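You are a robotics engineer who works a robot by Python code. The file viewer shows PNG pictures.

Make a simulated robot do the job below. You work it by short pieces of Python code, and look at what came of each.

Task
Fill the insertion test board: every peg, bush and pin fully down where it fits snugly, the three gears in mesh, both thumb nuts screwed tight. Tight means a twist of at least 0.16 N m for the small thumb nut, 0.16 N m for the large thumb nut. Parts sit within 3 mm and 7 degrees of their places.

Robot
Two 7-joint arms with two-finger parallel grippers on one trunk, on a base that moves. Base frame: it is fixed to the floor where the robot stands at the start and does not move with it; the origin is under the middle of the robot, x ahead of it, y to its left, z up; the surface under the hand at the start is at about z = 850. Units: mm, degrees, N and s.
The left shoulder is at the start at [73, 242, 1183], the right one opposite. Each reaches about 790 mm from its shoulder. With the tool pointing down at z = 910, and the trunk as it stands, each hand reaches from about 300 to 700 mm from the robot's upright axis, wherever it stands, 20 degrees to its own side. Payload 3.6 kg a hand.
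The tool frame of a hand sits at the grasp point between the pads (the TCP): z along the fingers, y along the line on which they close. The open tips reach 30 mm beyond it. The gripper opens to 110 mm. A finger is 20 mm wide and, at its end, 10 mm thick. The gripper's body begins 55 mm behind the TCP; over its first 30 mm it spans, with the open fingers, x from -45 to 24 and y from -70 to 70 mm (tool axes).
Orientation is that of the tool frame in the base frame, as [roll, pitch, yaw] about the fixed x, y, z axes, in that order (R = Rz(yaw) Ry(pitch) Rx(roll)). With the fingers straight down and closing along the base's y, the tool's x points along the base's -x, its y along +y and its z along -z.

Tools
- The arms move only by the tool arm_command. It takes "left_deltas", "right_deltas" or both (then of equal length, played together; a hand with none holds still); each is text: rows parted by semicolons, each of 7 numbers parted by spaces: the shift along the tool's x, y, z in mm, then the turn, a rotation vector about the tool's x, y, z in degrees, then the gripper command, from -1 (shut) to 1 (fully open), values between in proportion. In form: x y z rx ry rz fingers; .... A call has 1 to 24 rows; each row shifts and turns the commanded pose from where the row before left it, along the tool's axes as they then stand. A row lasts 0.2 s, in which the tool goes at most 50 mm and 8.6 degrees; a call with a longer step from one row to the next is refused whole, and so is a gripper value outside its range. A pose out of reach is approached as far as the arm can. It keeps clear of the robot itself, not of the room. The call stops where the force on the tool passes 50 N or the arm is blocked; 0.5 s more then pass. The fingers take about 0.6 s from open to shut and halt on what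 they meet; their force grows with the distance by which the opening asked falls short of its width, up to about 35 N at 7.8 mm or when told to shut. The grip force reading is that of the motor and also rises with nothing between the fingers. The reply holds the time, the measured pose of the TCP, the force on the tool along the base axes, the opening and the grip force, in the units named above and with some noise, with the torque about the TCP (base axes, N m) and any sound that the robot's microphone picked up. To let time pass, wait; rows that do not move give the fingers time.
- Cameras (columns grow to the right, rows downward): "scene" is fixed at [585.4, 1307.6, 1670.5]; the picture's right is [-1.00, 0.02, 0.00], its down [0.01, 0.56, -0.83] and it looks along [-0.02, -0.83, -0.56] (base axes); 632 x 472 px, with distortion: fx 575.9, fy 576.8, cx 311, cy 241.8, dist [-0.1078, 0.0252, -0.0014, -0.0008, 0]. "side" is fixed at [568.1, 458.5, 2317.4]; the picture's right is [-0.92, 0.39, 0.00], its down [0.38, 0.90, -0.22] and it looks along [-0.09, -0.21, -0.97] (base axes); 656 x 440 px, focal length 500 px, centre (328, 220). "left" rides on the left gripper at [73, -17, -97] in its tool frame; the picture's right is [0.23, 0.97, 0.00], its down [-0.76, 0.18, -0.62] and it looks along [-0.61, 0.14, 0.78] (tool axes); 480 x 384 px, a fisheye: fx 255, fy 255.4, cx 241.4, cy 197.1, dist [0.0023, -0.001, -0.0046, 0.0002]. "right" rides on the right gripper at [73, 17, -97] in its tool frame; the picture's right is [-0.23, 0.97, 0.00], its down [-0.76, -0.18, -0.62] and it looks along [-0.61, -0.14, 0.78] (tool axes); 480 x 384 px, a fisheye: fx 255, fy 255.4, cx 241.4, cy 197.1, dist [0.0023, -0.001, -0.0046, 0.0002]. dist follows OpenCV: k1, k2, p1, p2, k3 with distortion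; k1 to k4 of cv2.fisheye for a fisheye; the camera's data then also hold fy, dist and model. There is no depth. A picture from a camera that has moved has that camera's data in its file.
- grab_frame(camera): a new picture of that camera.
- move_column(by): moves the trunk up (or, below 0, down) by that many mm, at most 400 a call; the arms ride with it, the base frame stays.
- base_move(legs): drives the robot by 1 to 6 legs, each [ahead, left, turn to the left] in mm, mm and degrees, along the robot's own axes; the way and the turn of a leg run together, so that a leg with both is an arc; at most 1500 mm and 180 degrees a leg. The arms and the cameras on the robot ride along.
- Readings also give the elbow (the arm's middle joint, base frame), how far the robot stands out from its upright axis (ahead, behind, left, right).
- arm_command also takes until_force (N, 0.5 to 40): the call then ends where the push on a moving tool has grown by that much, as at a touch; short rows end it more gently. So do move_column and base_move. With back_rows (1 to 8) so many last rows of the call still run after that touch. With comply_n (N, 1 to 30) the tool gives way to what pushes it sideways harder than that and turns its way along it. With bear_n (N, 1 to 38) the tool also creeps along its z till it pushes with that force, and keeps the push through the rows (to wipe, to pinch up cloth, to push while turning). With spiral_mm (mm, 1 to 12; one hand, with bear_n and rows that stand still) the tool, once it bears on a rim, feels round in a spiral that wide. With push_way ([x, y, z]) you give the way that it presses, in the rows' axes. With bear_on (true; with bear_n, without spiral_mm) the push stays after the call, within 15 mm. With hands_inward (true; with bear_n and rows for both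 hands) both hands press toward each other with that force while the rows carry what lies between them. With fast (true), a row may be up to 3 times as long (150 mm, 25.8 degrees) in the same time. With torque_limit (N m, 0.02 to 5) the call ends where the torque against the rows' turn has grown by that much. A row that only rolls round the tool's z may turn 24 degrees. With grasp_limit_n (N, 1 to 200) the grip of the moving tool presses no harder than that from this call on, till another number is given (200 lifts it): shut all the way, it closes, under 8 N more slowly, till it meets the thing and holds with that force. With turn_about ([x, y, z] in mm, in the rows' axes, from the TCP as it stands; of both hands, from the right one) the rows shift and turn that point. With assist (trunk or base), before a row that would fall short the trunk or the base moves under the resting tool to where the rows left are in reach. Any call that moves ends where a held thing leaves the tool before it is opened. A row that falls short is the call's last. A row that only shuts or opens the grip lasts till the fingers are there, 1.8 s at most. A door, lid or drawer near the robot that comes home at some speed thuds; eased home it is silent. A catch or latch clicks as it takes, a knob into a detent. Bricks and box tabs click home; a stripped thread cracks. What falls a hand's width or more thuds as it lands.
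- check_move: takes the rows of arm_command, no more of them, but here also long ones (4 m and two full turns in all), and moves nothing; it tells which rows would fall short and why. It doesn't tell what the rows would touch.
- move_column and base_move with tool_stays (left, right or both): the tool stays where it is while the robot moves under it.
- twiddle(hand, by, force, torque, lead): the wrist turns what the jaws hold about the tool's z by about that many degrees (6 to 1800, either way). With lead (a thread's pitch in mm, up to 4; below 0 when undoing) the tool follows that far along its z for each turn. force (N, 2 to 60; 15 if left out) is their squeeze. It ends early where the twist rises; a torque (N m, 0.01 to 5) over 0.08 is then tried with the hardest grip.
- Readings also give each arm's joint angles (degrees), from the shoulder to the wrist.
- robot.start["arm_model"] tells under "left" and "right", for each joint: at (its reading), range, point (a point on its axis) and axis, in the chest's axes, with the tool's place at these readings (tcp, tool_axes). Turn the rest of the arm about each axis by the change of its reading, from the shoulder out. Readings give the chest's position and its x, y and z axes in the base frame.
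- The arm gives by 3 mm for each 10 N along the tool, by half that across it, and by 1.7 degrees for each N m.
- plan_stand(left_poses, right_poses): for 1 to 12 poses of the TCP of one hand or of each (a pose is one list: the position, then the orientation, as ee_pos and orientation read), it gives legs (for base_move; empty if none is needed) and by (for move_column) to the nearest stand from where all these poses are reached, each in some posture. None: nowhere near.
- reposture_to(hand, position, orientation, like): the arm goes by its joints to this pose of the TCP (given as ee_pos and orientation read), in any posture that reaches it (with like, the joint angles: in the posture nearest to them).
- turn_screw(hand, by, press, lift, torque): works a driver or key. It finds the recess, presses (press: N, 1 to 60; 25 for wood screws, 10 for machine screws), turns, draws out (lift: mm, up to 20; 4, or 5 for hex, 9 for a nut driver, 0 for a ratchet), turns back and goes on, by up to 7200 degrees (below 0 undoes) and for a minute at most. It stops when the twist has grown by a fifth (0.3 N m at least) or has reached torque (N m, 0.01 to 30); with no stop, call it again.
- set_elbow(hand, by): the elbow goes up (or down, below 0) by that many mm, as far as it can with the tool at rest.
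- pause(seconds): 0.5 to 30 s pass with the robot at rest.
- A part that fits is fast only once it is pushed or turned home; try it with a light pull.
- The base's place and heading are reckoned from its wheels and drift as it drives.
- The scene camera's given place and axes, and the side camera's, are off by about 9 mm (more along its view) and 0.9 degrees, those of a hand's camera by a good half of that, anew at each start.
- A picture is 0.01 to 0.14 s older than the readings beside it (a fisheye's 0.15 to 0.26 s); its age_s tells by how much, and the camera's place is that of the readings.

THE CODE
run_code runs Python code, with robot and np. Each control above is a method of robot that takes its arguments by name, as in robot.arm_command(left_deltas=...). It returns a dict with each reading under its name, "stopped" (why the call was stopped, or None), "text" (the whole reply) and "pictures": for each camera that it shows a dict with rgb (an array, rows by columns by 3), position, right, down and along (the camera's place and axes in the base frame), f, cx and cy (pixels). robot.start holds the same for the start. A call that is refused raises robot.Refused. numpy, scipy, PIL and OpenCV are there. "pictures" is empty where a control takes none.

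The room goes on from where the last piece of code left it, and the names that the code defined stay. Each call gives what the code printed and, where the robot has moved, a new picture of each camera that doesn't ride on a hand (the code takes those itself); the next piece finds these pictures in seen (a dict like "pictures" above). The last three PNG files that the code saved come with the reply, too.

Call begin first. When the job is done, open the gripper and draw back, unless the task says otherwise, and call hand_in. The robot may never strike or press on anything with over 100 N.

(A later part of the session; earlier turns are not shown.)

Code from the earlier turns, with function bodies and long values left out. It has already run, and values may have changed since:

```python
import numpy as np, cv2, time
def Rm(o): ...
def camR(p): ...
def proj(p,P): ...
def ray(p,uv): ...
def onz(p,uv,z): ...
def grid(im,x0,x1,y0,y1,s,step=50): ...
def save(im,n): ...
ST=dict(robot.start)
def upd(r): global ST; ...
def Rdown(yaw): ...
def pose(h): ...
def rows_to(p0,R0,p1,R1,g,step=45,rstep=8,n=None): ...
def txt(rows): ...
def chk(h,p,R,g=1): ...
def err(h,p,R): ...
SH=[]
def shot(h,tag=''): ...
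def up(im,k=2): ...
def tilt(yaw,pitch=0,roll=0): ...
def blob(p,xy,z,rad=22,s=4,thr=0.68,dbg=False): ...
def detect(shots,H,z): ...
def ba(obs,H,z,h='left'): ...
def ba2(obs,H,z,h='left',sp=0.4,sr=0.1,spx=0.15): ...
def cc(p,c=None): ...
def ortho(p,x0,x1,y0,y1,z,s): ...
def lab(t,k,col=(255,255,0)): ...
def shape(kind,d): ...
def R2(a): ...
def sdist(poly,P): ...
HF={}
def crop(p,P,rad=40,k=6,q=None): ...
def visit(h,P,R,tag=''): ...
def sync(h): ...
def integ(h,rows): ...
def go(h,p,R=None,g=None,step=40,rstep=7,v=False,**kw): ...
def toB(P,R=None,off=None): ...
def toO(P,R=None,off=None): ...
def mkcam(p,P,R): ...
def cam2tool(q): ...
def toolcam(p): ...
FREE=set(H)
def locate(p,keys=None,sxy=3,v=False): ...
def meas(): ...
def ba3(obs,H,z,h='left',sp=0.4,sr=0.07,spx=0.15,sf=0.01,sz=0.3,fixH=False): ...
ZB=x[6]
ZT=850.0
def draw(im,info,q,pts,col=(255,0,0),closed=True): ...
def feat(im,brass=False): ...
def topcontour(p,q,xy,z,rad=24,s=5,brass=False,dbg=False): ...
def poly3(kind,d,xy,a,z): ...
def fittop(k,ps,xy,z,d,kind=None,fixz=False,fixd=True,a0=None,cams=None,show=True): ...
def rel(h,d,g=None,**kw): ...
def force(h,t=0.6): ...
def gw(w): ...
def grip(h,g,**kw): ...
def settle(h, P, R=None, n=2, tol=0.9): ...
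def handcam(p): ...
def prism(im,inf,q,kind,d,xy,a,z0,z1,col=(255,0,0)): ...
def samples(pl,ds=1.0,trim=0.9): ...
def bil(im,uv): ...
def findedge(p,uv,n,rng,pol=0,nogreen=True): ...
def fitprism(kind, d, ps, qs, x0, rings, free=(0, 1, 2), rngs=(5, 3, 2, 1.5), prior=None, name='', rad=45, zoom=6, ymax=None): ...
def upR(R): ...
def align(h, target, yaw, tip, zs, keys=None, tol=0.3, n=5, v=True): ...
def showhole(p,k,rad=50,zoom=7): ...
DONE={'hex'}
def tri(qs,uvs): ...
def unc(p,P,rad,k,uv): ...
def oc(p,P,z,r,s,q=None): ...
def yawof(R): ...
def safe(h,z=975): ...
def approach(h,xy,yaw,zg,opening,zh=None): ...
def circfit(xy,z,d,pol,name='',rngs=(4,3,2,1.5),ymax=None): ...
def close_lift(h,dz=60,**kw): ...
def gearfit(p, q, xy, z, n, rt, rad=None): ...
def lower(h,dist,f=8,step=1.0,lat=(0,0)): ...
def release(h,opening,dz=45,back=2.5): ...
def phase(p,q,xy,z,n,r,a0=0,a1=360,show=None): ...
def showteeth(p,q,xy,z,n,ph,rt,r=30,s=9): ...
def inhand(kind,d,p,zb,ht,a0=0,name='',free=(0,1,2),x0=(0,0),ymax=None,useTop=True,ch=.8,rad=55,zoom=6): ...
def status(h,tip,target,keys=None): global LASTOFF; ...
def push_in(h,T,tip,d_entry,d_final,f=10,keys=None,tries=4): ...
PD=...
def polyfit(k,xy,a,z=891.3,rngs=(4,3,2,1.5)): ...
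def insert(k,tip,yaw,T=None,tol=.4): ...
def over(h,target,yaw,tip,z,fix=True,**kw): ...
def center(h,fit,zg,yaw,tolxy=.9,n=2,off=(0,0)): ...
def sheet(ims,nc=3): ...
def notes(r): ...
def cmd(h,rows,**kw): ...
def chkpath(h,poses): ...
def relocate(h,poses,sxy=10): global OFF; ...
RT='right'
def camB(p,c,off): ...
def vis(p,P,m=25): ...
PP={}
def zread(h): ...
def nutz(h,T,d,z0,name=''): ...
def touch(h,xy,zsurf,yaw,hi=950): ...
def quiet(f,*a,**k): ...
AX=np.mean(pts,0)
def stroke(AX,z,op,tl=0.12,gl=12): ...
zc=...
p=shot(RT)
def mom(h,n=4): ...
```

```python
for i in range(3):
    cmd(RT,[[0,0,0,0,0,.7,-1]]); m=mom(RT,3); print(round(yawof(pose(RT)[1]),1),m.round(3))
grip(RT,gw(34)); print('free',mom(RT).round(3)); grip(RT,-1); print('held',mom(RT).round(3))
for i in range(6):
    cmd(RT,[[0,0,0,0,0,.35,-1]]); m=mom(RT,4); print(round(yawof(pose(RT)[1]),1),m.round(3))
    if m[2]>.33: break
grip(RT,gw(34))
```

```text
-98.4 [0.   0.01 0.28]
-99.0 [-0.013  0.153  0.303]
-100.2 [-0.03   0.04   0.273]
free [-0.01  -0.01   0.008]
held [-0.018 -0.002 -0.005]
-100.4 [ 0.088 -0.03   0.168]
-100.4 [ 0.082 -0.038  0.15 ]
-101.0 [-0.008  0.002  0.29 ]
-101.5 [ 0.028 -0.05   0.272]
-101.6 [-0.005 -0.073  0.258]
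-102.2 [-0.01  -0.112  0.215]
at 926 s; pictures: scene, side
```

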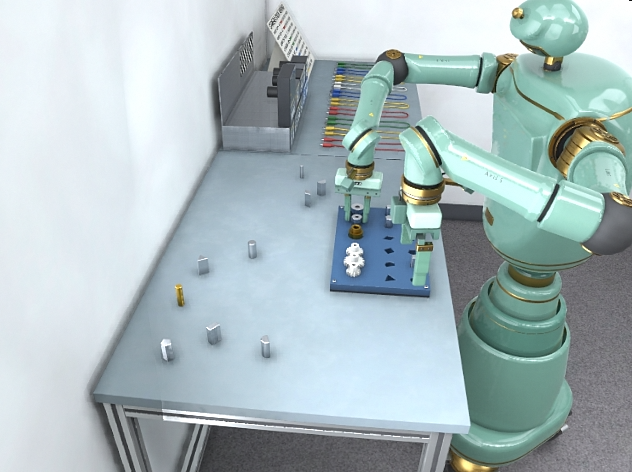

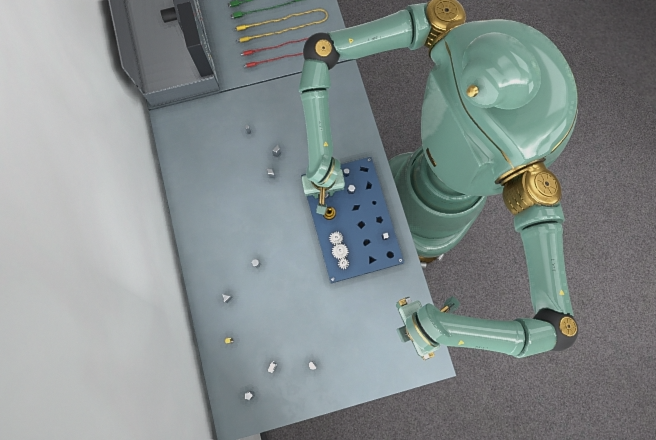

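```python
print([ (k,v) for k,v in ST.items() if not k.startswith(('left','right','arm_model','text'))])
LOG=[]
def upd(r):
    global ST
    ST={**ST,**{k:v for k,v in r.items() if k!='pictures'}}
    for k in r:
        if 'sound' in k or 'heard' in k: print('SOUND',k,r[k]); LOG.append((r.get('clock'),k,r[k]))
    return r
p0=shot(RT)
grip(RT,-1); print('held',mom(RT).round(3),ST['right_finger_force'],ST['right_mean force'])
for i in range(5):
    r=cmd(RT,[[0,0,0,0,0,.3,-1]]); m0=r['right_moment']; m=mom(RT,4); print(round(yawof(pose(RT)[1]),2),m0,m.round(3),ST['right_mean force'])
    if m[2]>.22: break
grip(RT,gw(34)); print(mom(RT).round(3))
```

```text
243, 246],
        ...,
        [ 24,  24,  26],
        [ 17,  17,  18],
        [ 20,  20,  21]],

       [[237, 244, 248],
        [236, 244, 248],
        [235, 244, 248],
        ...,
        [255, 255, 255],
        [255, 255, 255],
        [255, 255, 255]],

       [[236, 244, 247],
        [236, 244, 248],
        [236, 244, 248],
        ...,
        [255, 255, 255],
        [255, 255, 255],
        [255, 255, 255]],

       ...,

       [[222, 229, 234],
        [224, 230, 234],
        [222, 229, 233],
        ...,
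        [139, 137, 143],
        [143, 141, 147],
        [140, 138, 145]],

       [[222, 228, 233],
        [223, 230, 233],
        [222, 229, 232],
        ...,
        [142, 140, 146],
        [139, 136, 143],
        [143, 141, 148]],

       [[222, 228, 233],
        [222, 228, 232],
        [222, 229, 232],
        ...,
        [127, 125, 132],
        [125, 123, 131],
        [143, 142, 149]]], shape=(472, 632, 3), dtype=uint8)}, 'right': {'position': array([ 329.6,  -74.1, 1250.2]), 'right': array([0.2269, 0.9739, 0.0004]), 'down': array([ 0.7611, -0.1776,  0.6239]), 'along': array([ 0.6077, -0.1413, -0.7815]), 'f': 255.0, 'cx': 241.4, 'cy': 197.1, 'fy': 255.4, 'dist': array([ 0.0023, -0.001 , -0.0046,  0.0002]), 'model': 'fisheye', 'age_s': 0.189, 'rgb': array([[[0, 0, 0],
        [0, 0, 0],
        [0, 1, 0],
        ...,
        [1, 0, 0],
        [1, 0, 0],
        [2, 1, 2]],

       [[0, 0, 0],
        [2, 2, 1],
        [0, 0, 0],
        ...,
        [1, 1, 1],
        [1, 1, 1],
        [1, 0, 0]],

       [[0, 0, 0],
        [0, 0, 0],
        [0, 0, 0],
        ...,
        [0, 0, 0],
        [0, 0, 0],
        [1, 0, 1]],

       ...,

       [[1, 0, 0],
        [1, 1, 1],
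        [0, 0, 0],
        ...,
        [1, 0, 0],
        [0, 0, 0],
        [0, 0, 0]],

       [[0, 0, 0],
        [2, 1, 2],
        [0, 0, 0],
        ...,
        [0, 0, 0],
        [0, 0, 0],
        [0, 0, 0]],

       [[1, 1, 0],
        [2, 1, 1],
        [1, 0, 1],
        ...,
        [0, 0, 0],
        [1, 0, 0],
        [1, 1, 0]]], shape=(384, 480, 3), dtype=uint8)}, 'left': {'position': array([ 386. ,  320.1, 1296.5]), 'right': array([-0.228 ,  0.9737,  0.0004]), 'down': array([0.7613, 0.1781, 0.6235]), 'along': array([ 0.6069,  0.1424, -0.7819]), 'f': 255.0, 'cx': 241.4, 'cy': 197.1, 'fy': 255.4, 'dist': array([ 0.0023, -0.001 , -0.0046,  0.0002]), 'model': 'fisheye', 'age_s': 0.202, 'rgb': array([[[0, 0, 0],
        [0, 0, 1],
        [0, 0, 1],
        ...,
        [0, 0, 0],
        [1, 1, 1],
        [0, 1, 0]],

       [[0, 1, 1],
        [0, 0, 0],
        [0, 0, 1],
        ...,
        [0, 0, 0],
        [1, 1, 1],
        [1, 1, 0]],

       [[0, 1, 1],
        [0, 0, 0],
        [0, 0, 0],
        ...,
        [0, 0, 0],
        [0, 0, 0],
        [0, 0, 0]],

       ...,

       [[0, 1, 0],
        [0, 0, 0],
        [1, 0, 0],
        ...,
        [0, 0, 0],
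        [0, 0, 0],
        [0, 0, 0]],

       [[0, 1, 0],
        [0, 0, 0],
        [0, 0, 0],
        ...,
        [0, 0, 0],
        [0, 0, 0],
        [1, 1, 1]],

       [[0, 1, 0],
        [0, 0, 0],
        [0, 0, 1],
        ...,
        [1, 0, 0],
        [0, 0, 0],
        [0, 0, 0]]], shape=(384, 480, 3), dtype=uint8)}, 'side': {'position': array([ 568.1,  458.5, 2317.4]), 'right': array([-0.9206,  0.3904,  0.    ]), 'down': array([ 0.3805,  0.8974, -0.2234]), 'along': array([-0.0872, -0.2057, -0.9747]), 'f': 499.5, 'cx': 328.0, 'cy': 220.0, 'age_s': 0.094, 'rgb': array([[[203, 200, 203],
        [202, 199, 201],
        [200, 198, 199],
        ...,
        [ 66,  63,  65],
        [ 65,  61,  63],
        [ 70,  67,  70]],

       [[202, 200, 201],
        [202, 200, 201],
        [201, 201, 201],
        ...,
        [ 68,  65,  66],
        [ 71,  68,  69],
        [ 72,  70,  72]],

       [[202, 200, 201],
        [201, 200, 201],
        [202, 201, 201],
        ...,
        [ 72,  69,  71],
        [ 73,  70,  72],
        [ 71,  68,  69]],

       ...,

       [[181, 182, 183],
        [180, 181, 182],
        [180, 181, 181],
        ...,
        [100,  96,  98],
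        [ 87,  83,  85],
        [111, 107, 108]],

       [[182, 182, 183],
        [181, 182, 183],
        [179, 180, 181],
        ...,
        [ 91,  87,  90],
        [ 94,  90,  93],
        [113, 108, 110]],

       [[181, 181, 182],
        [180, 182, 183],
        [179, 181, 181],
        ...,
        [103,  97, 101],
        [ 99,  93,  97],
        [ 99,  94,  96]]], shape=(440, 656, 3), dtype=uint8)}}), ('stopped in row 17 (left hand)', "the force on the tool changed by as much as was asked; the commanded pose now lies on the row's line, as far along as the tool got"), ('stopped in row 12 (left hand)', "the force on the tool changed by as much as was asked; the commanded pose now lies on the row's line, as far along as the tool got"), ('stopped in row 7 (left hand)', "the force on the tool changed by as much as was asked; the commanded pose now lies on the row's line, as far along as the tool got"), ('stopped in row 13 (left hand)', "the force on the tool changed by as much as was asked; the commanded pose now lies on the row's line, as far along as the tool got"), ('stopped in row 18 (left hand)', "the force on the tool changed by as much as was asked; the commanded pose now lies on the row's line, as far along as the tool got"), ('stopped in row 15 (left hand)', "the force on the tool changed by as much as was asked; the commanded pose now lies on the row's line, as far along as the tool got"), ('stopped in row 6 (left hand)', "the force on the tool changed by as much as was asked; the commanded pose now lies on the row's line, as far along as the tool got"), ('stopped in row 4 (left hand)', "the force on the tool changed by as much as was asked; the commanded pose now lies on the row's line, as far along as the tool got"), ('stopped in row 14 (left hand)',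 "the force on the tool changed by as much as was asked; the commanded pose now lies on the row's line, as far along as the tool got"), ('stopped in row 16 (left hand)', "the force on the tool changed by as much as was asked; the commanded pose now lies on the row's line, as far along as the tool got"), ('stopped in row 19 (right hand)', "the force on the tool changed by as much as was asked; the commanded pose now lies on the row's line, as far along as the tool got"), ('stopped in row 12 (right hand)', "the force on the tool changed by as much as was asked; the commanded pose now lies on the row's line, as far along as the tool got"), ('stopped in row 7 (right hand)', "the force on the tool changed by as much as was asked; the commanded pose now lies on the row's line, as far along as the tool got"), ('fingers rolled', 484.0), ('strokes', 6), ('stopped in row 14 (right hand)', "the force on the tool changed by as much as was asked; the commanded pose now lies on the row's line, as far along as the tool got"), ('stopped in row 6 (right hand)', "the force on the tool changed by as much as was asked; the commanded pose now lies on the row's line, as far along as the tool got"), ('stopped in row 9 (right hand)', 'the torque grew by the amount asked; the commanded pose is now the measured one'), ('stopped in row 15 (right hand)', "the force on the tool changed by as much as was asked; the commanded pose now lies on the row's line, as far along as the tool got"), ('stopped in row 8 (right hand)', "the force on the tool changed by as much as was asked; the commanded pose now lies on the row's line, as far along as the tool got"), ('stopped in row 13 (right hand)', "the force on the tool changed by as much as was asked; the commanded pose now lies on the row's line, as far along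 as the tool got")]
held [-0.007  0.068 -0.048] 34.4 [-2.72, 0.17, 0.93]
-102.9 [0.0, 0.05, -0.04] [ 0.005  0.082 -0.01 ] [-2.06, -0.65, -0.46]
-102.9 [-0.01, -0.04, 0.3] [-0.01   0.032  0.232] [-2.09, -0.43, -0.11]
[ 0.018  0.012 -0.012]
at 936 s; pictures: scene, side
```

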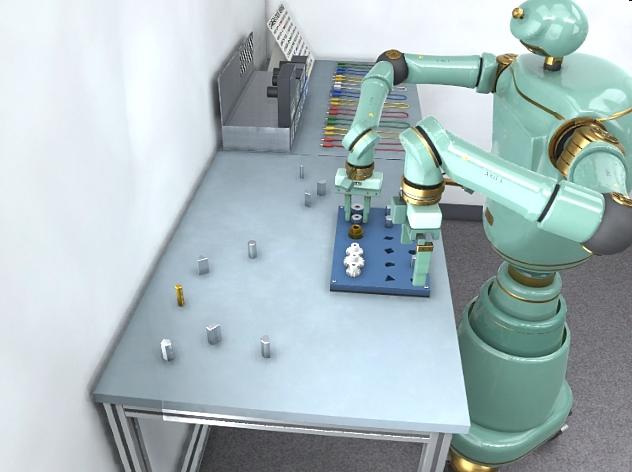

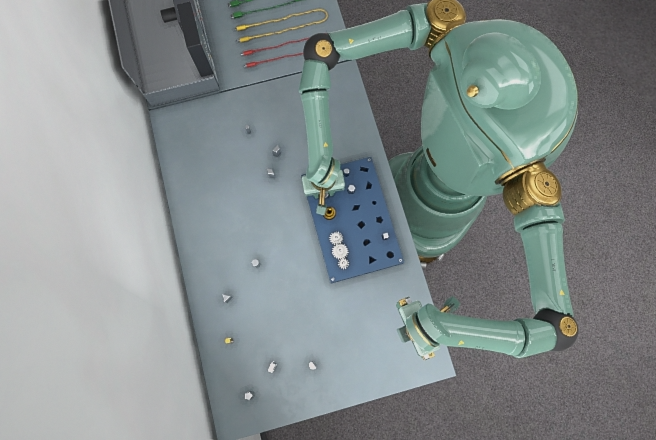

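```python
ST.pop('pictures',None)
rel(RT,[0,0,40],step=10); DONE.add('nutS'); safe(RT,975); sync(RT)
xt=PP['trap']; yaw=xt[2]-360-90
go(RT,[480,-40,975],tilt(-120)); pa=approach(RT,xt,yaw,906,38)
xs,i0=fitprism('trap',PD['trap'],[SH[181],pa],[cc(SH[181]),cc(pa)],[*xt[:3],0,0],[(891.3,'all',0)],free=(0,1,2,4),name='trap')
p,ims,xy=center(RT,polyfit('trap',xs,xs[2]),906,yaw)
print(ST['right_joint angles'])
save(sheet(i0[-1:]+ims,2),'l.png')
```

```text
trap fit [ 499.08 -105.5   299.1     0.     -0.21] n 129 mad 0.25
trap fit [ 499.14 -105.32  298.55    0.     -0.45] n 68 mad 0.25
 centre [ -1.26  -0.59 -45.07]
trap fit [ 499.81 -104.29  298.48    0.     -1.25] n 57 mad 0.17
 centre [ 0.75  1.22 -0.25]
trap fit [ 499.68 -105.05  298.01    0.     -1.24] n 56 mad 0.12
 centre [ 0.54  0.08 -0.44]
[100.7, 31.4, -110.5, 78.2, -108.8, 85.1, -7.5]
at 948 s; pictures: scene, side, l.png
```

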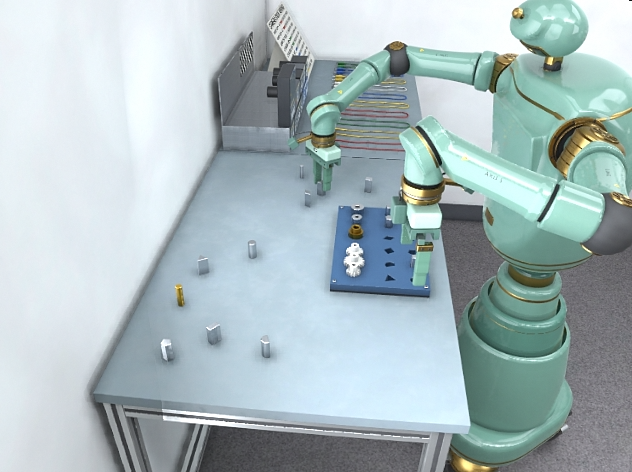

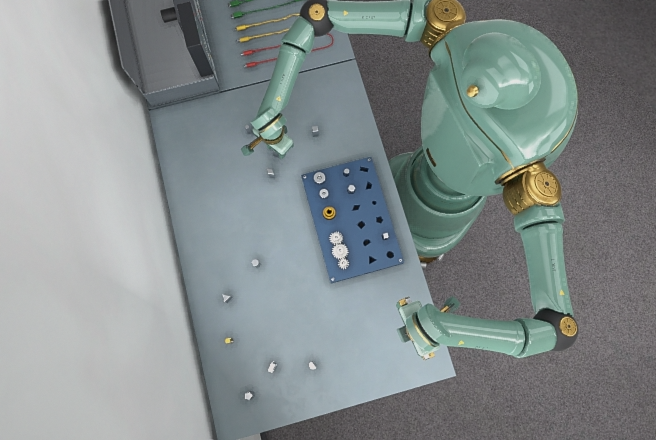

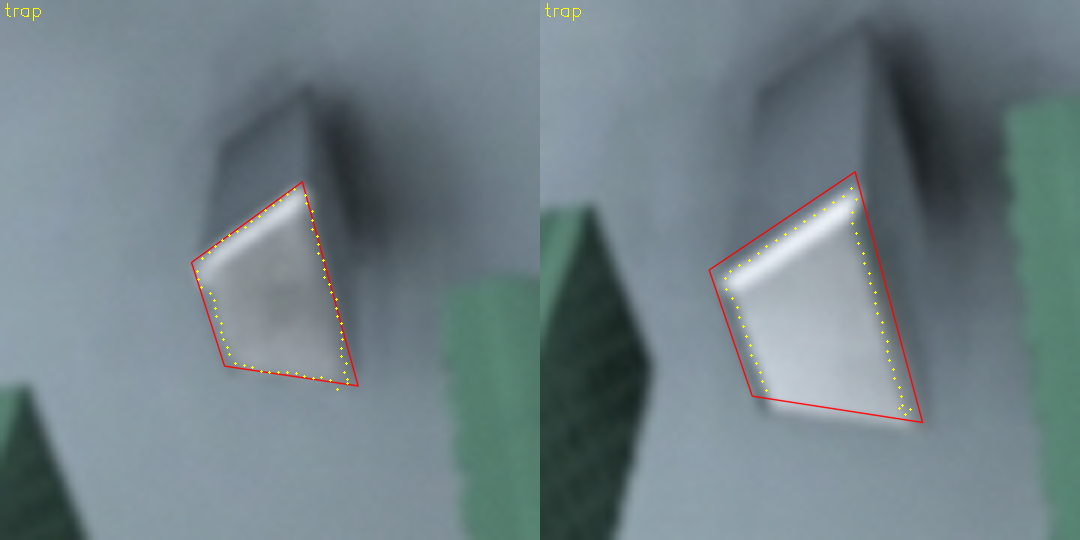

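```python
def insert(h,k,tip,yaw,T=None,tol=.4):
    T=HF[k] if T is None else T; FREE.discard(k)
    r=over(h,T,yaw,tip,925)
    if r['stopped']: return False,None
    over(h,T,yaw,tip,ZB+12,step=12,until_force=6)
    pa,tp,tR,e=align(h,T,yaw,tip,ZB+2.5,tol=tol,n=3)
    ok,p=push_in(h,T,tip,0,16); print('inserted',ok)
    return ok,np.hstack([crop(q_,[*T[:2],885],55,6,q_['q_b'])[0] for q_ in (pa,p)])
zg,p4=close_lift(RT,dz=75); zb=ZT-zg
x,ims=inhand('trap',[25.4,13.2,14],p4,zb,42,a0=90,name='trap',free=(0,1),useTop=False); save(ims[0],'r.png')
tip=np.array([x[0],0.1,zb]); yaw=HF['trap'][2]-90
print(chkpath(RT,[([380,60,985],tilt(yaw)),([*HF['trap'][:2],981],tilt(yaw)),([*HF['trap'][:2],910],tilt(yaw))]))
```

```text
gap 12.7 grip 34.6 F [-0.2   0.02 -0.08] zg 905.76
gap 12.7
trap fit [ 0.6   0.01 90.    0.    0.  ] n 30 mad 0.12
every row is in reach
at 952 s; pictures: scene, side, r.png
```

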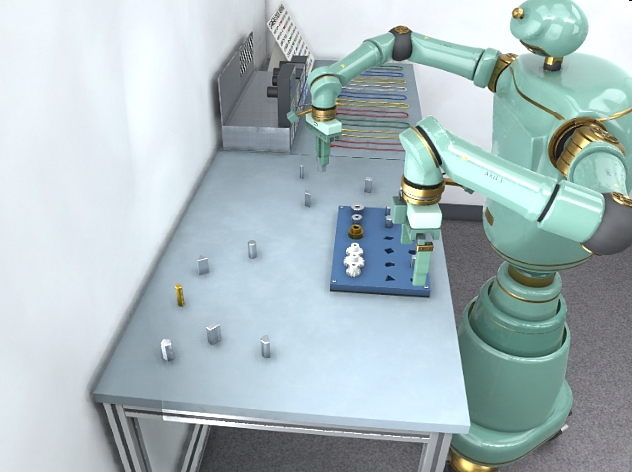

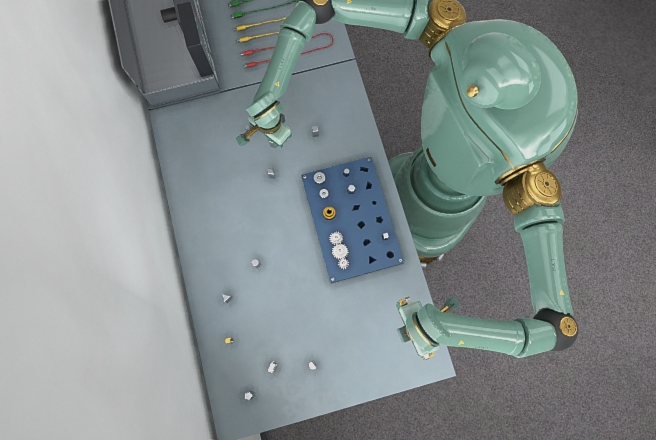

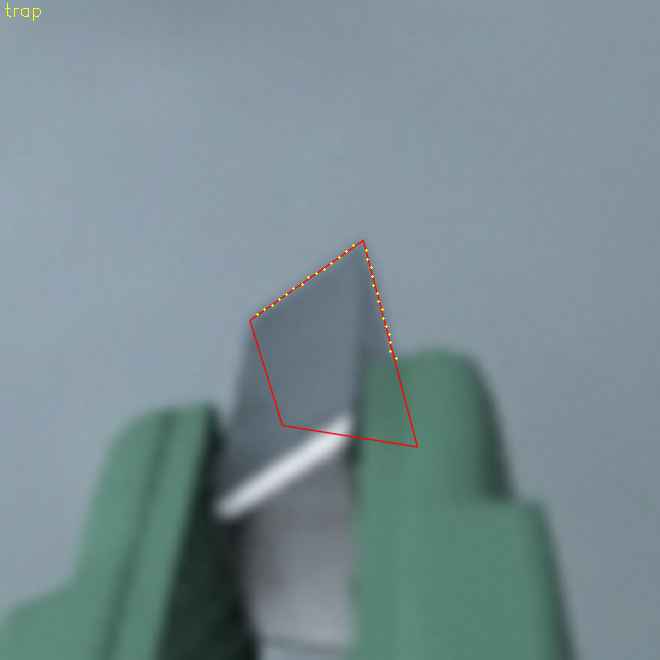

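```python
go(RT,[380,60,985],tilt(yaw))
ok,im=insert(RT,'trap',tip,yaw,T=HF['trap'][:2]+[.1,-.3]); save(im,'l.png')
```

```text
align 1 [-0.1   0.03 -9.1 ] [ 0.06 -0.02 -0.08]
 align 1 [ 0.25  0.47 -0.75] [ 0.06 -0.   -0.01]
 align 1 [-0.37  0.15 -0.14] [ 0.02  0.03 -0.03]
depth -2.6 off [ 0.4  -0.16] F [ 0.11  0.56 -0.24] M [-0.01, 0.01, 0.01] gap 12.7 n 1
depth 5.3 off [-0.27 -0.17] F [-1.02 -0.23 -0.42] M [-0.01, 0.06, -0.04] gap 12.7 n 1
STOPPED: stopped in row 16 (right hand): the force on the tool changed by as much as
depth 15.4 off [-0.24 -0.33] F [-1.19  1.67  1.43] M [0.07, 0.08, -0.02] gap 12.7 n 1
inserted True
at 969 s; pictures: scene, side, l.png
```

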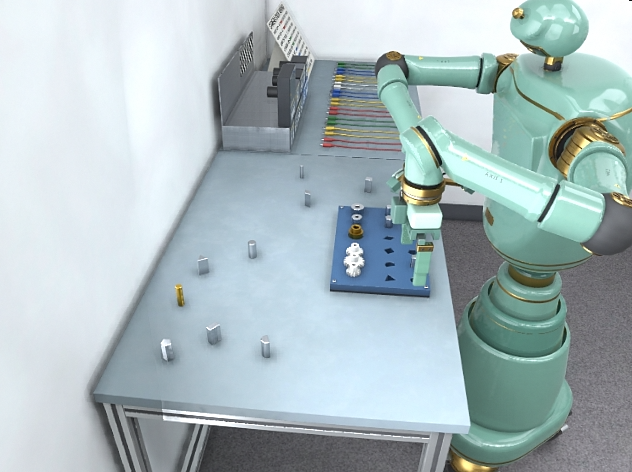

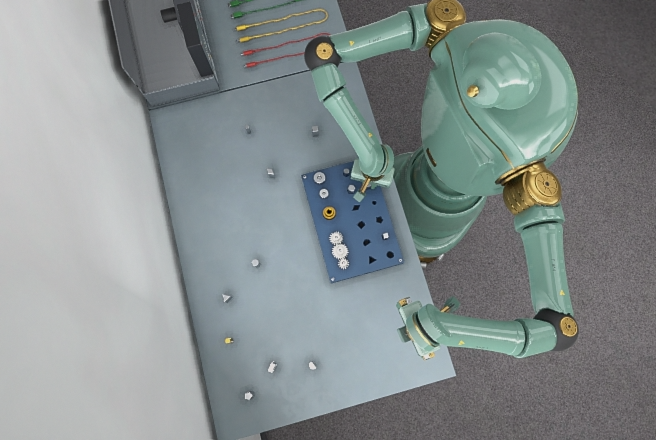

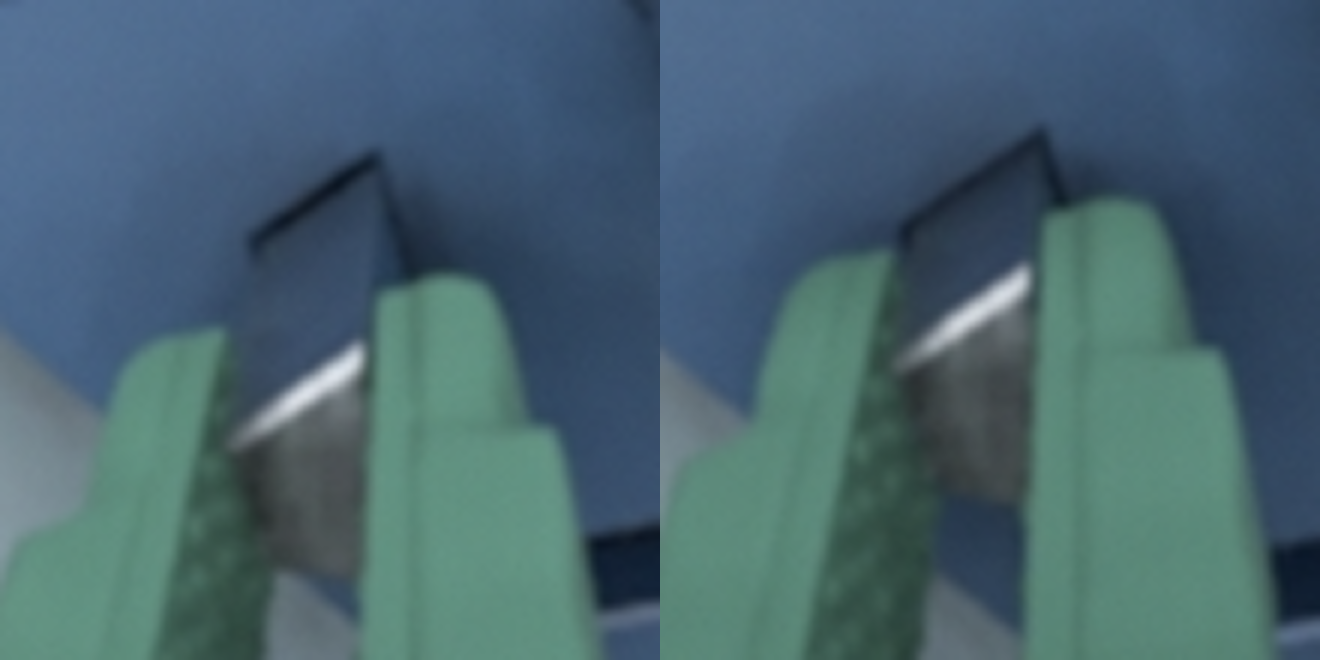

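```python
release(RT,24,dz=50,back=0); DONE.add('trap'); safe(RT,975); sync(RT)
xr=PP['rndS']; yaw=-30
go(RT,[450,-60,975],tilt(-50)); print(chkpath(RT,[([*xr[:2],950],tilt(yaw)),([*xr[:2],905],tilt(yaw))]))
pa=approach(RT,xr,yaw,906,34)
p,ims,xy=center(RT,polyfit('rndS',xr,0),906,yaw)
save(ims[0],'l.png')
```

```text
every row is in reach
rndS fit [ 554.13 -206.97    0.      0.     -0.52] n 46 mad 0.18
 centre [ -0.7    0.07 -44.06]
rndS fit [ 554.72 -207.07    0.      0.      0.11] n 42 mad 0.1
 centre [ 0.39 -1.33 -0.24]
rndS fit [ 555.28 -207.09    0.      0.      0.13] n 40 mad 0.12
 centre [-0.3   0.21  0.15]
at 983 s; pictures: scene, side, l.png
```

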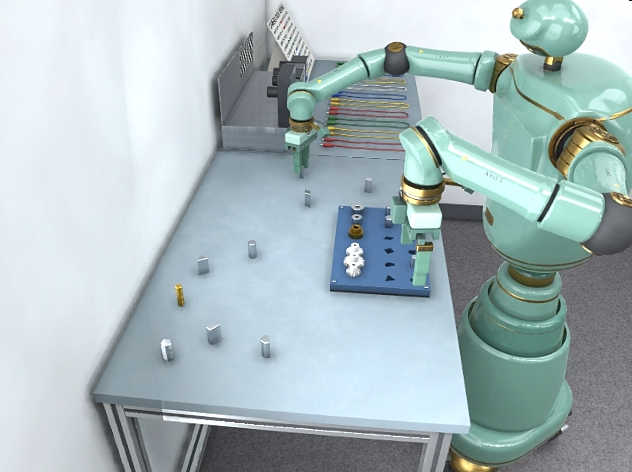

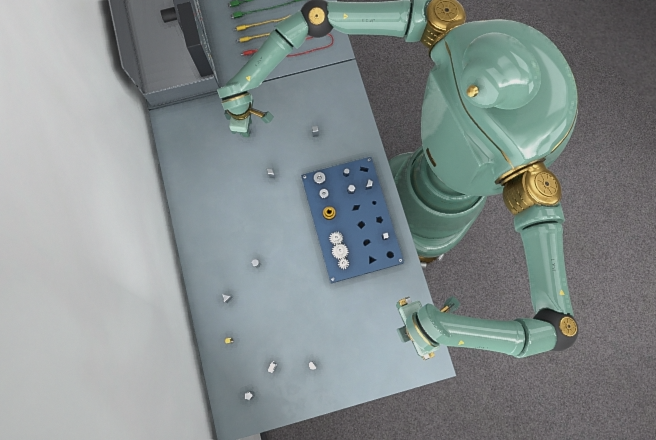

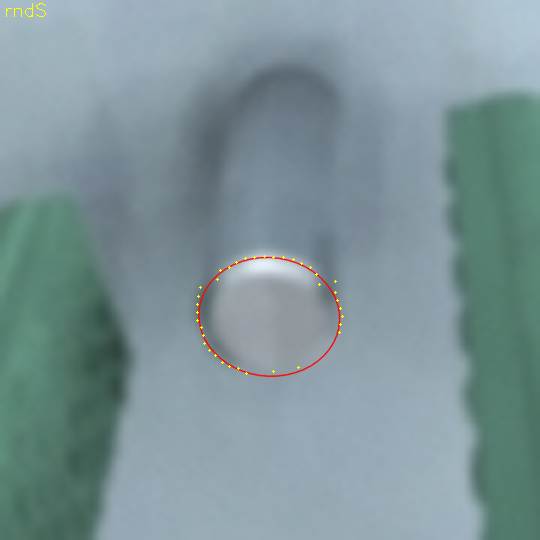

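```python
zg,p4=close_lift(RT,dz=75); zb=ZT-zg
x,ims=inhand('rnd',[12],p4,zb,42,name='rndS',free=(0,1),useTop=False); save(ims[0],'r.png')
assert 8<ST['right_finger_gap']<13 and abs(x[0])<2.5 and abs(x[1])<1
tip=np.array([x[0],0.1,zb]); yaw=-20
go(RT,[420,0,985],tilt(yaw))
ok,im=insert(RT,'rndS',tip,yaw,T=HF['rndS'][:2]+[.1,-.3]); save(im,'l.png')
```

```text
gap 10.3 grip 35.1 F [-0.23  0.23  0.04] zg 906.35
gap 10.3
rndS fit [ 0.1  -0.13  0.    0.    0.  ] n 23 mad 0.12
 align 6 [ -0.96  -0.39 -10.05] [ 0.06 -0.03 -0.02]
 align 6 [-0.12 -0.86 -0.19] [ 0.07  0.04 -0.04]
 align 6 [-0.08  0.91 -0.32] [ 0.06  0.03 -0.03]
 align 6 [ 0.01  0.04 -1.08] [ 0.06  0.04 -0.04]
depth -3.6 off [-0.05 -0.09] F [ 0.    0.   -0.03] M [0.0, -0.02, -0.01] gap 10.3 n 6
depth 6.5 off [ 0.23 -0.29] F [ 0.2  -2.4   0.87] M [-0.13, 0.0, -0.01] gap 10.3 n 6
STOPPED: stopped in row 14 (right hand): the force on the tool changed by as much as
depth 16.3 off [ 0.05 -0.29] F [ 2.21 -1.48  2.13] M [-0.02, -0.12, 0.03] gap 10.3 n 6
inserted True
at 1007 s; pictures: scene, side, r.png, l.png
```

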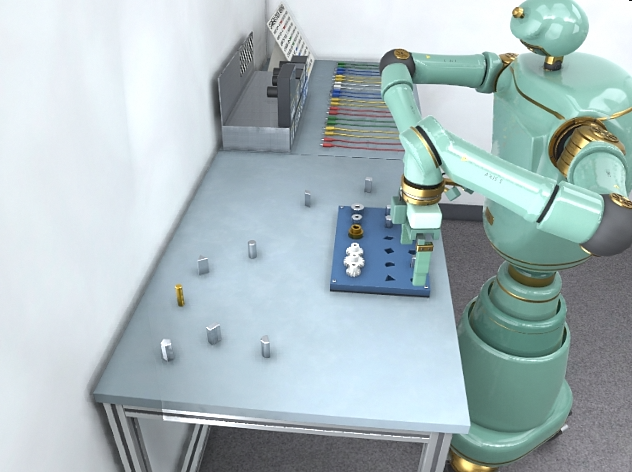

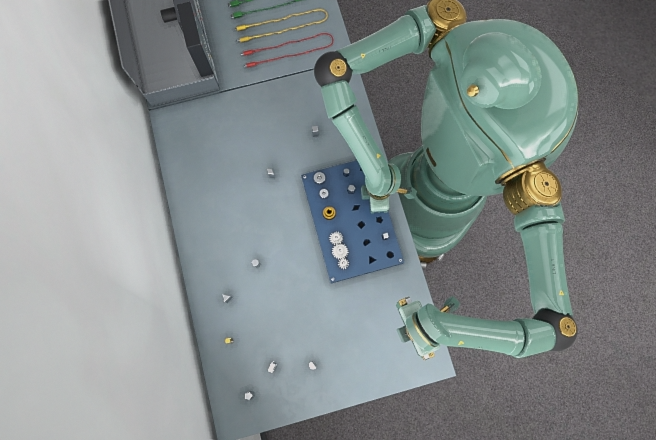

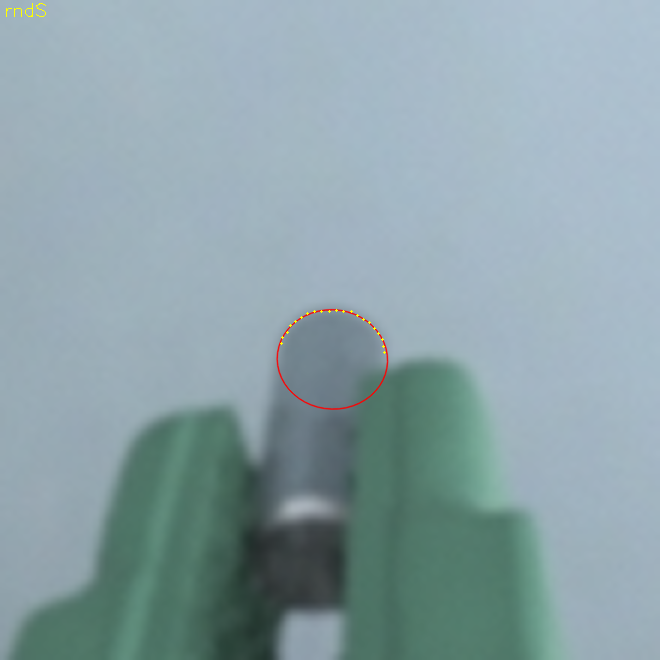

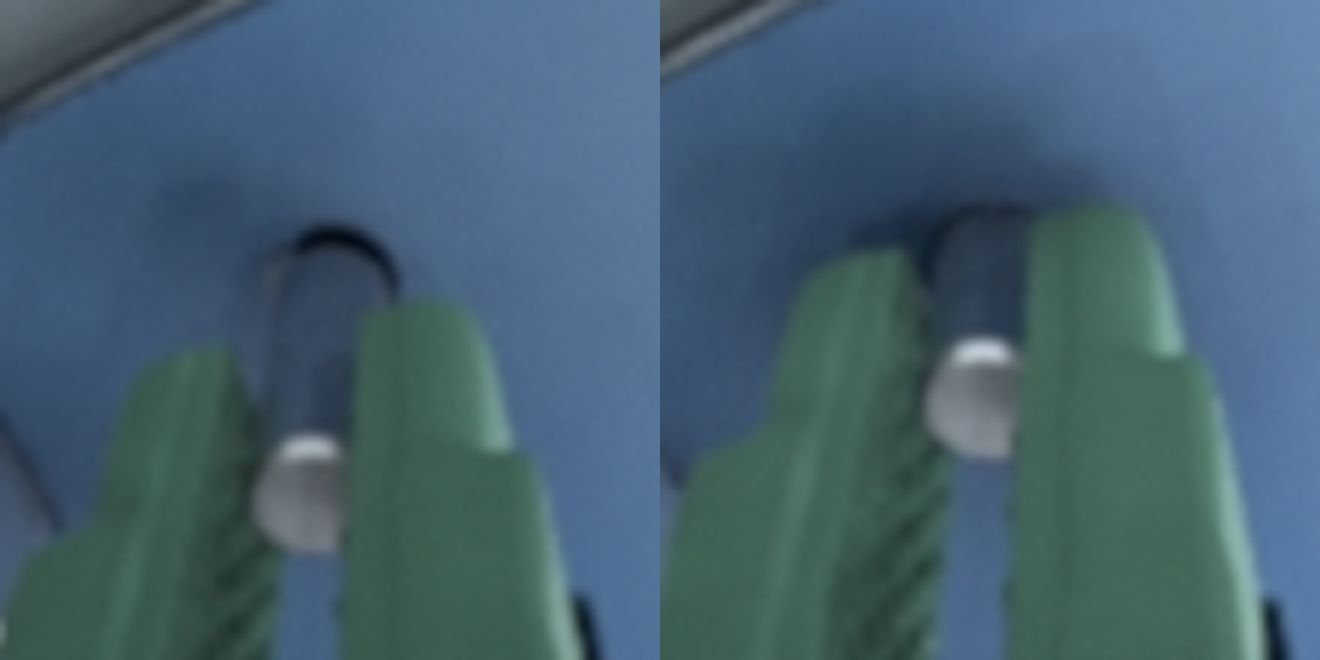

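```python
release(RT,22,dz=50,back=0); DONE.add('rndS'); safe(RT,975); sync(RT)
xd=PP['dia']; ha=np.degrees(np.arctan2(18.2,30)); yaw=xd[2]-ha
go(RT,[480,0,975],tilt(-70)); pa=approach(RT,xd,yaw,906,38)
xs,i0=fitprism('dia',PD['dia'],[SH[181],pa],[cc(SH[181]),cc(pa)],[*xd[:3],0,0],[(891.3,'all',0)],free=(0,1,2,4),name='dia')
p,ims,xy=center(RT,polyfit('dia',xs,xs[2]),906,yaw)
save(sheet(i0[-1:]+ims,2),'l.png')
```

```text
dia fit [542.81 -47.46 -63.09   0.     0.12] n 125 mad 0.38
dia fit [542.08 -46.14 -63.67   0.    -0.24] n 66 mad 0.23
 centre [ -0.68   1.52 -44.17]
dia fit [541.07 -47.19 -64.09   0.    -0.1 ] n 60 mad 0.22
 centre [-0.85 -0.36 -1.43]
at 1019 s; pictures: scene, side, l.png
```

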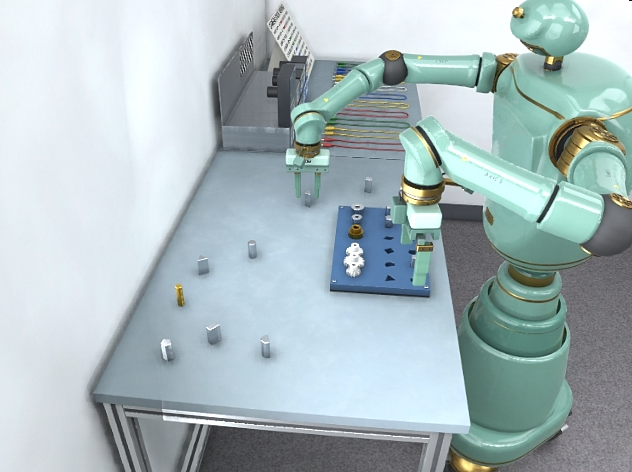

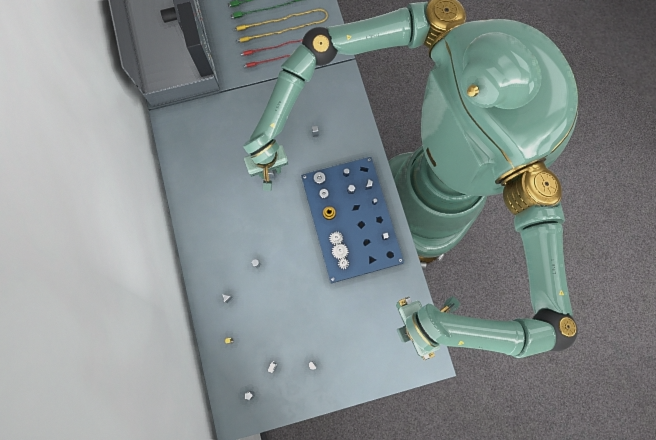

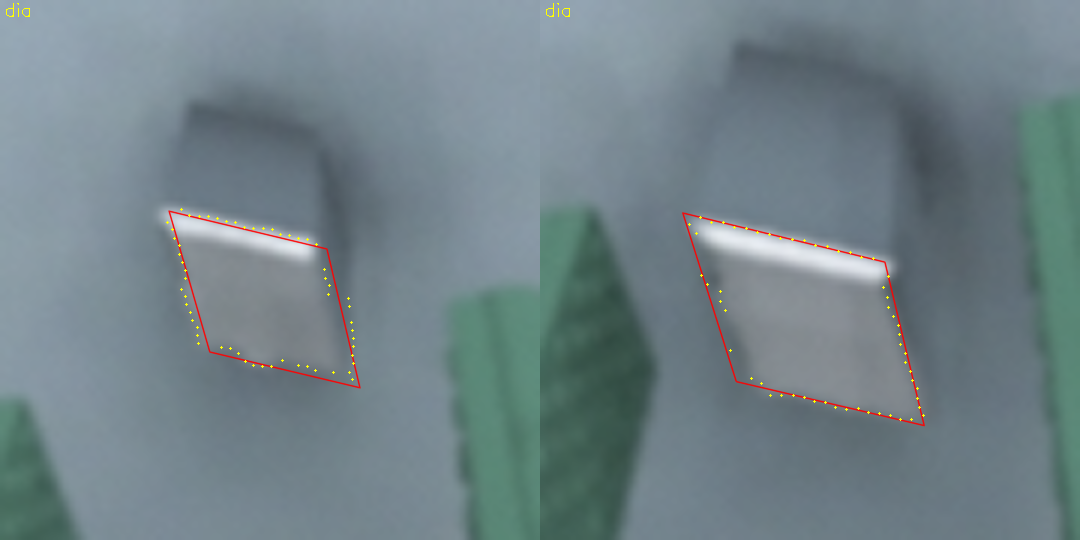

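```python
rel(RT,[-.6,-.3,-.5]); zg,p4=close_lift(RT,dz=75); zb=ZT-zg
x,ims=inhand('dia',[30,18],p4,zb,42,a0=31,name='dia',free=(0,1,2),useTop=False); 
x,ims=inhand('dia',[30,18],p4,zb,42,a0=31,name='dia',free=(0,1),useTop=False); save(ims[0],'r.png')
assert 13<ST['right_finger_gap']<16.5 and abs(x[0])<2.5 and abs(x[1])<1
x,ims=inhand('dia',[30,18],p4,zb,42,a0=31,name='dia',free=(0,),x0=(x[0],.1),useTop=False)
tip=np.array([x[0],0.1,zb]); yaw=HF['dia'][2]-31
go(RT,[440,60,985],tilt(-40))
ok,im=insert(RT,'dia',tip,yaw,T=HF['dia'][:2]+[.1,-.4]); save(im,'l.png')
```

```text
gap 14.0 grip 34.9 F [-0.26  0.02  0.35] zg 907.14
gap 14.0
dia fit [ 0.34  0.05 31.32  0.    0.  ] n 25 mad 0.1
dia fit [ 0.36  0.05 31.    0.    0.  ] n 24 mad 0.09
dia fit [ 0.38  0.1  31.    0.    0.  ] n 23 mad 0.11
 align 4 [ 0.6   0.76 -9.8 ] [0.29 0.28 0.26]
 align 4 [-0.75  0.31 -0.15] [0.31 0.29 0.23]
 align 4 [-0.   -0.01  0.23] [-0.18 -0.14 -0.29]
depth -2.3 off [-0.08  0.1 ] F [ 0.28  0.18 -0.6 ] M [-0.01, 0.01, -0.02] gap 14.0 n 4
depth 5.7 off [-0.26  0.02] F [ 0.71 -0.99 -0.22] M [-0.08, -0.11, 0.0] gap 14.0 n 4
STOPPED: stopped in row 15 (right hand): the force on the tool changed by as much as
depth 15.5 off [-0.22  0.01] F [ 0.04 -2.17  1.92] M [-0.16, -0.09, 0.0] gap 14.0 n 4
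inserted True
at 1041 s; pictures: scene, side, r.png, l.png
```

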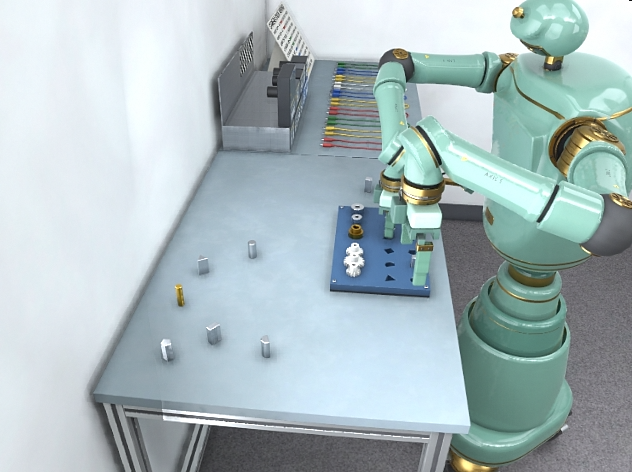

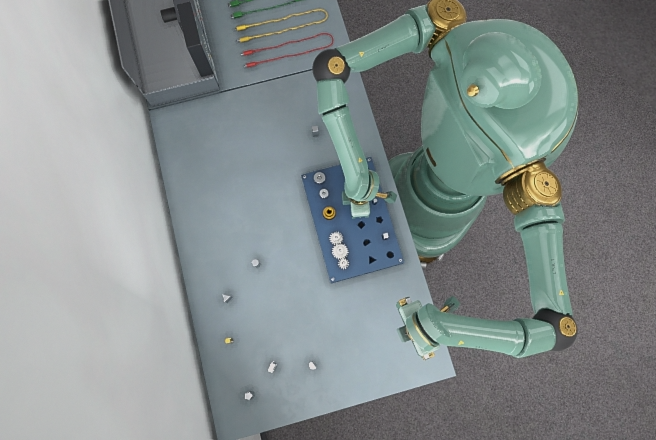

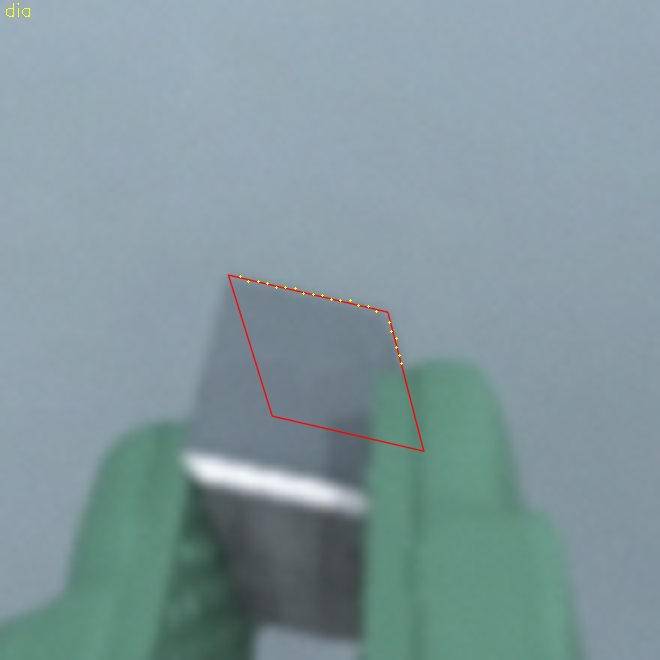

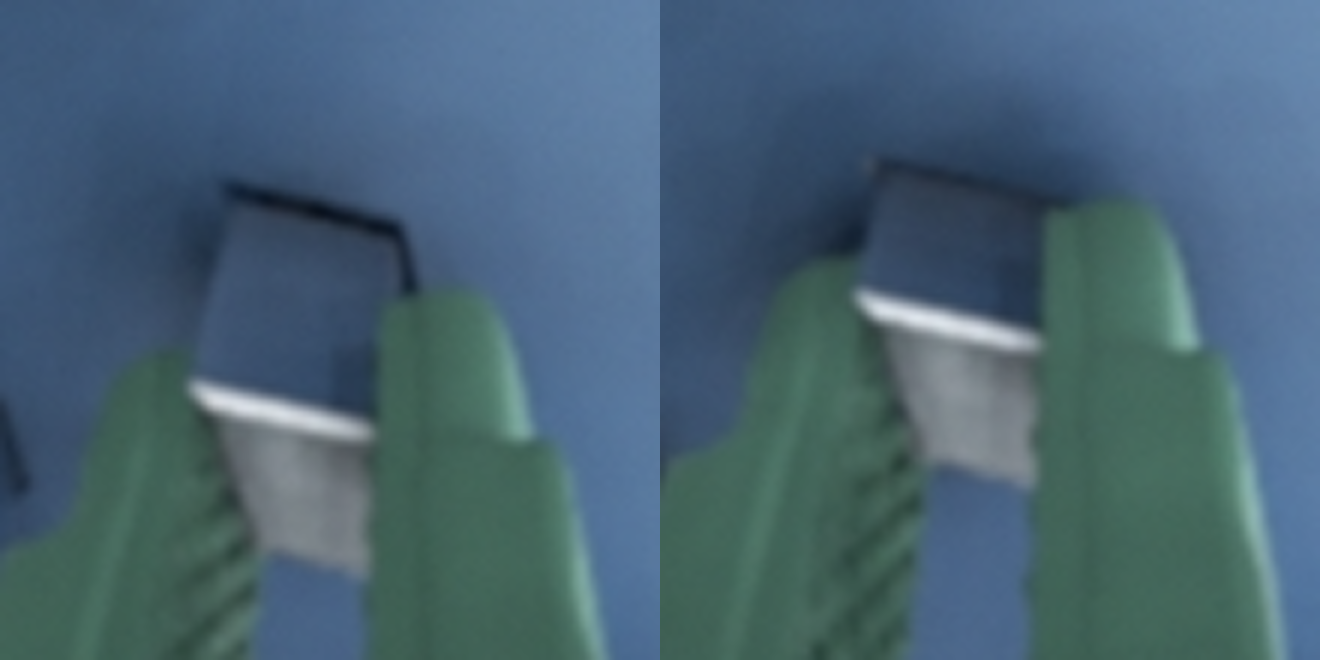

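```python
release(RT,26,dz=50,back=0); DONE.add('dia'); safe(RT,975); sync(RT)
xq=PP['sqL']; yaw=xq[2]
pa=approach(RT,xq,yaw,906,40)
xs,i0=fitprism('sq',[18],[SH[179],SH[180],pa],[cc(SH[179]),cc(SH[180]),cc(pa)],[*xq[:3],0,0],[(891.3,'all',0)],free=(0,1,2,4),name='sqL')
p,ims,xy=center(RT,polyfit('sqL',xs,xs[2]),906,yaw)
save(sheet(i0[-1:]+ims,2),'l.png')
```

```text
sqL fit [ 366.77 -119.99  -13.8     0.     -0.47] n 190 mad 0.32
sqL fit [ 366.59 -119.72  -14.04    0.     -0.69] n 72 mad 0.15
 centre [ -0.62   0.63 -43.96]
sqL fit [ 366.17 -120.36  -13.92    0.     -0.79] n 70 mad 0.14
 centre [ 0.38  1.38 -0.75]
sqL fit [ 366.58 -121.04  -14.05    0.     -0.72] n 72 mad 0.13
 centre [ 0.57 -0.11 -0.53]
at 1053 s; pictures: scene, side, l.png
```

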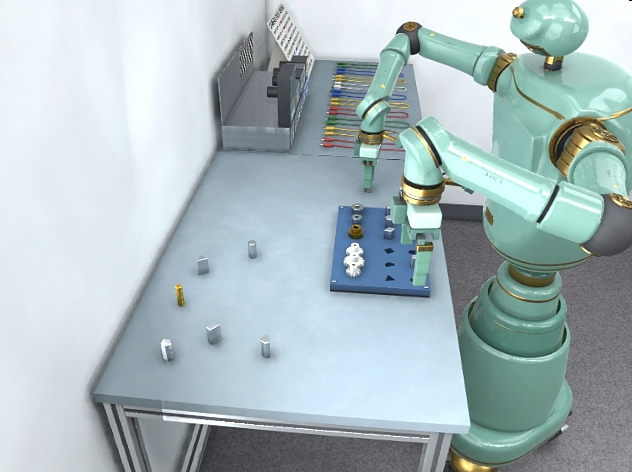

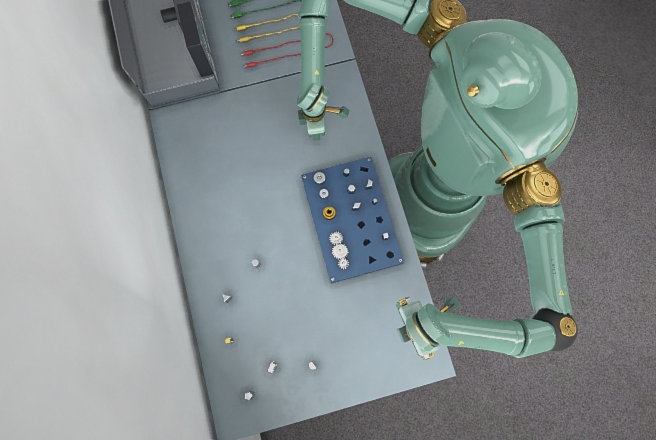

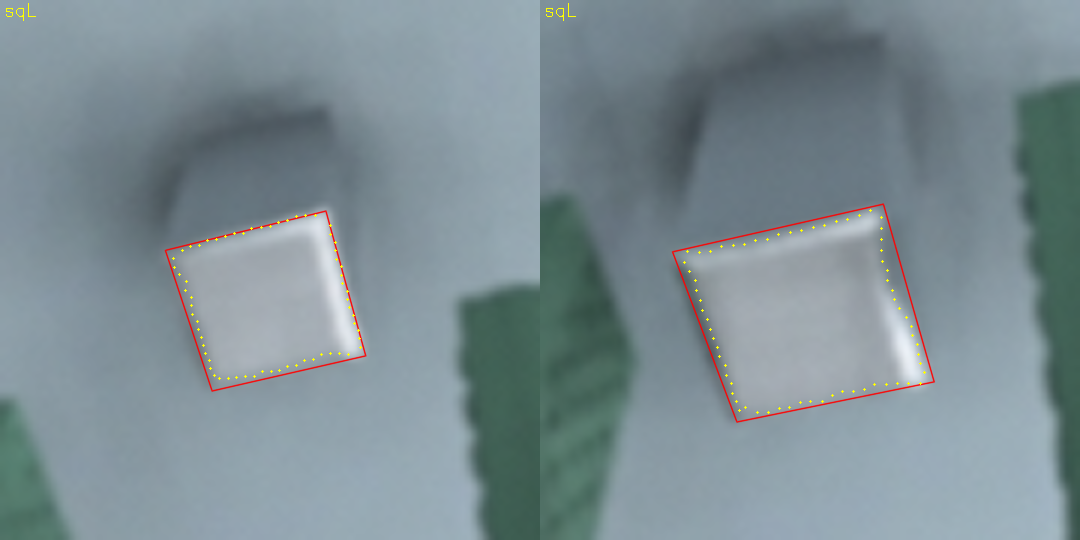

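```python
zg,p4=close_lift(RT,dz=75); zb=ZT-zg
x,ims=inhand('sq',[18],p4,zb,42,a0=0,name='sqL',free=(0,1),useTop=False); save(ims[0],'r.png')
assert 15.5<ST['right_finger_gap']<18.5 and abs(x[0])<2.5 and abs(x[1])<1
tip=np.array([x[0],0.1,zb]); yaw=HF['sqL'][2]
print(chkpath(RT,[([380,60,985],tilt(0)),([*HF['sqL'][:2],981],tilt(yaw)),([*HF['sqL'][:2],910],tilt(yaw))]))
go(RT,[380,60,985],tilt(0))
ok,im=insert(RT,'sqL',tip,yaw,T=HF['sqL'][:2]+[0,-.3]); save(im,'l.png')
```

```text
gap 17.0 grip 35.0 F [ 0.6  -0.15  1.05] zg 906.75
gap 17.0
sqL fit [ 0.64 -0.26  0.    0.    0.  ] n 29 mad 0.13
every row is in reach
 align 4 [ 0.04  1.32 -9.34] [-0.19 -0.23  0.17]
 align 4 [-0.38 -0.93 -0.55] [-0.18 -0.2   0.19]
 align 4 [-0.24 -0.24 -0.28] [-0.15 -0.24  0.17]
depth -2.9 off [0.23 0.42] F [ 0.14 -0.01 -0.27] M [-0.01, -0.03, -0.04] gap 17.0 n 4
depth 5.4 off [0.17 0.21] F [ 0.57  0.56 -0.55] M [0.02, -0.05, 0.02] gap 17.0 n 4
STOPPED: stopped in row 16 (right hand): the force on the tool changed by as much as
depth 16.2 off [0.03 0.37] F [ 2.17 -1.45  2.11] M [-0.04, -0.03, -0.01] gap 17.0 n 4
inserted True
at 1075 s; pictures: scene, side, r.png, l.png
```

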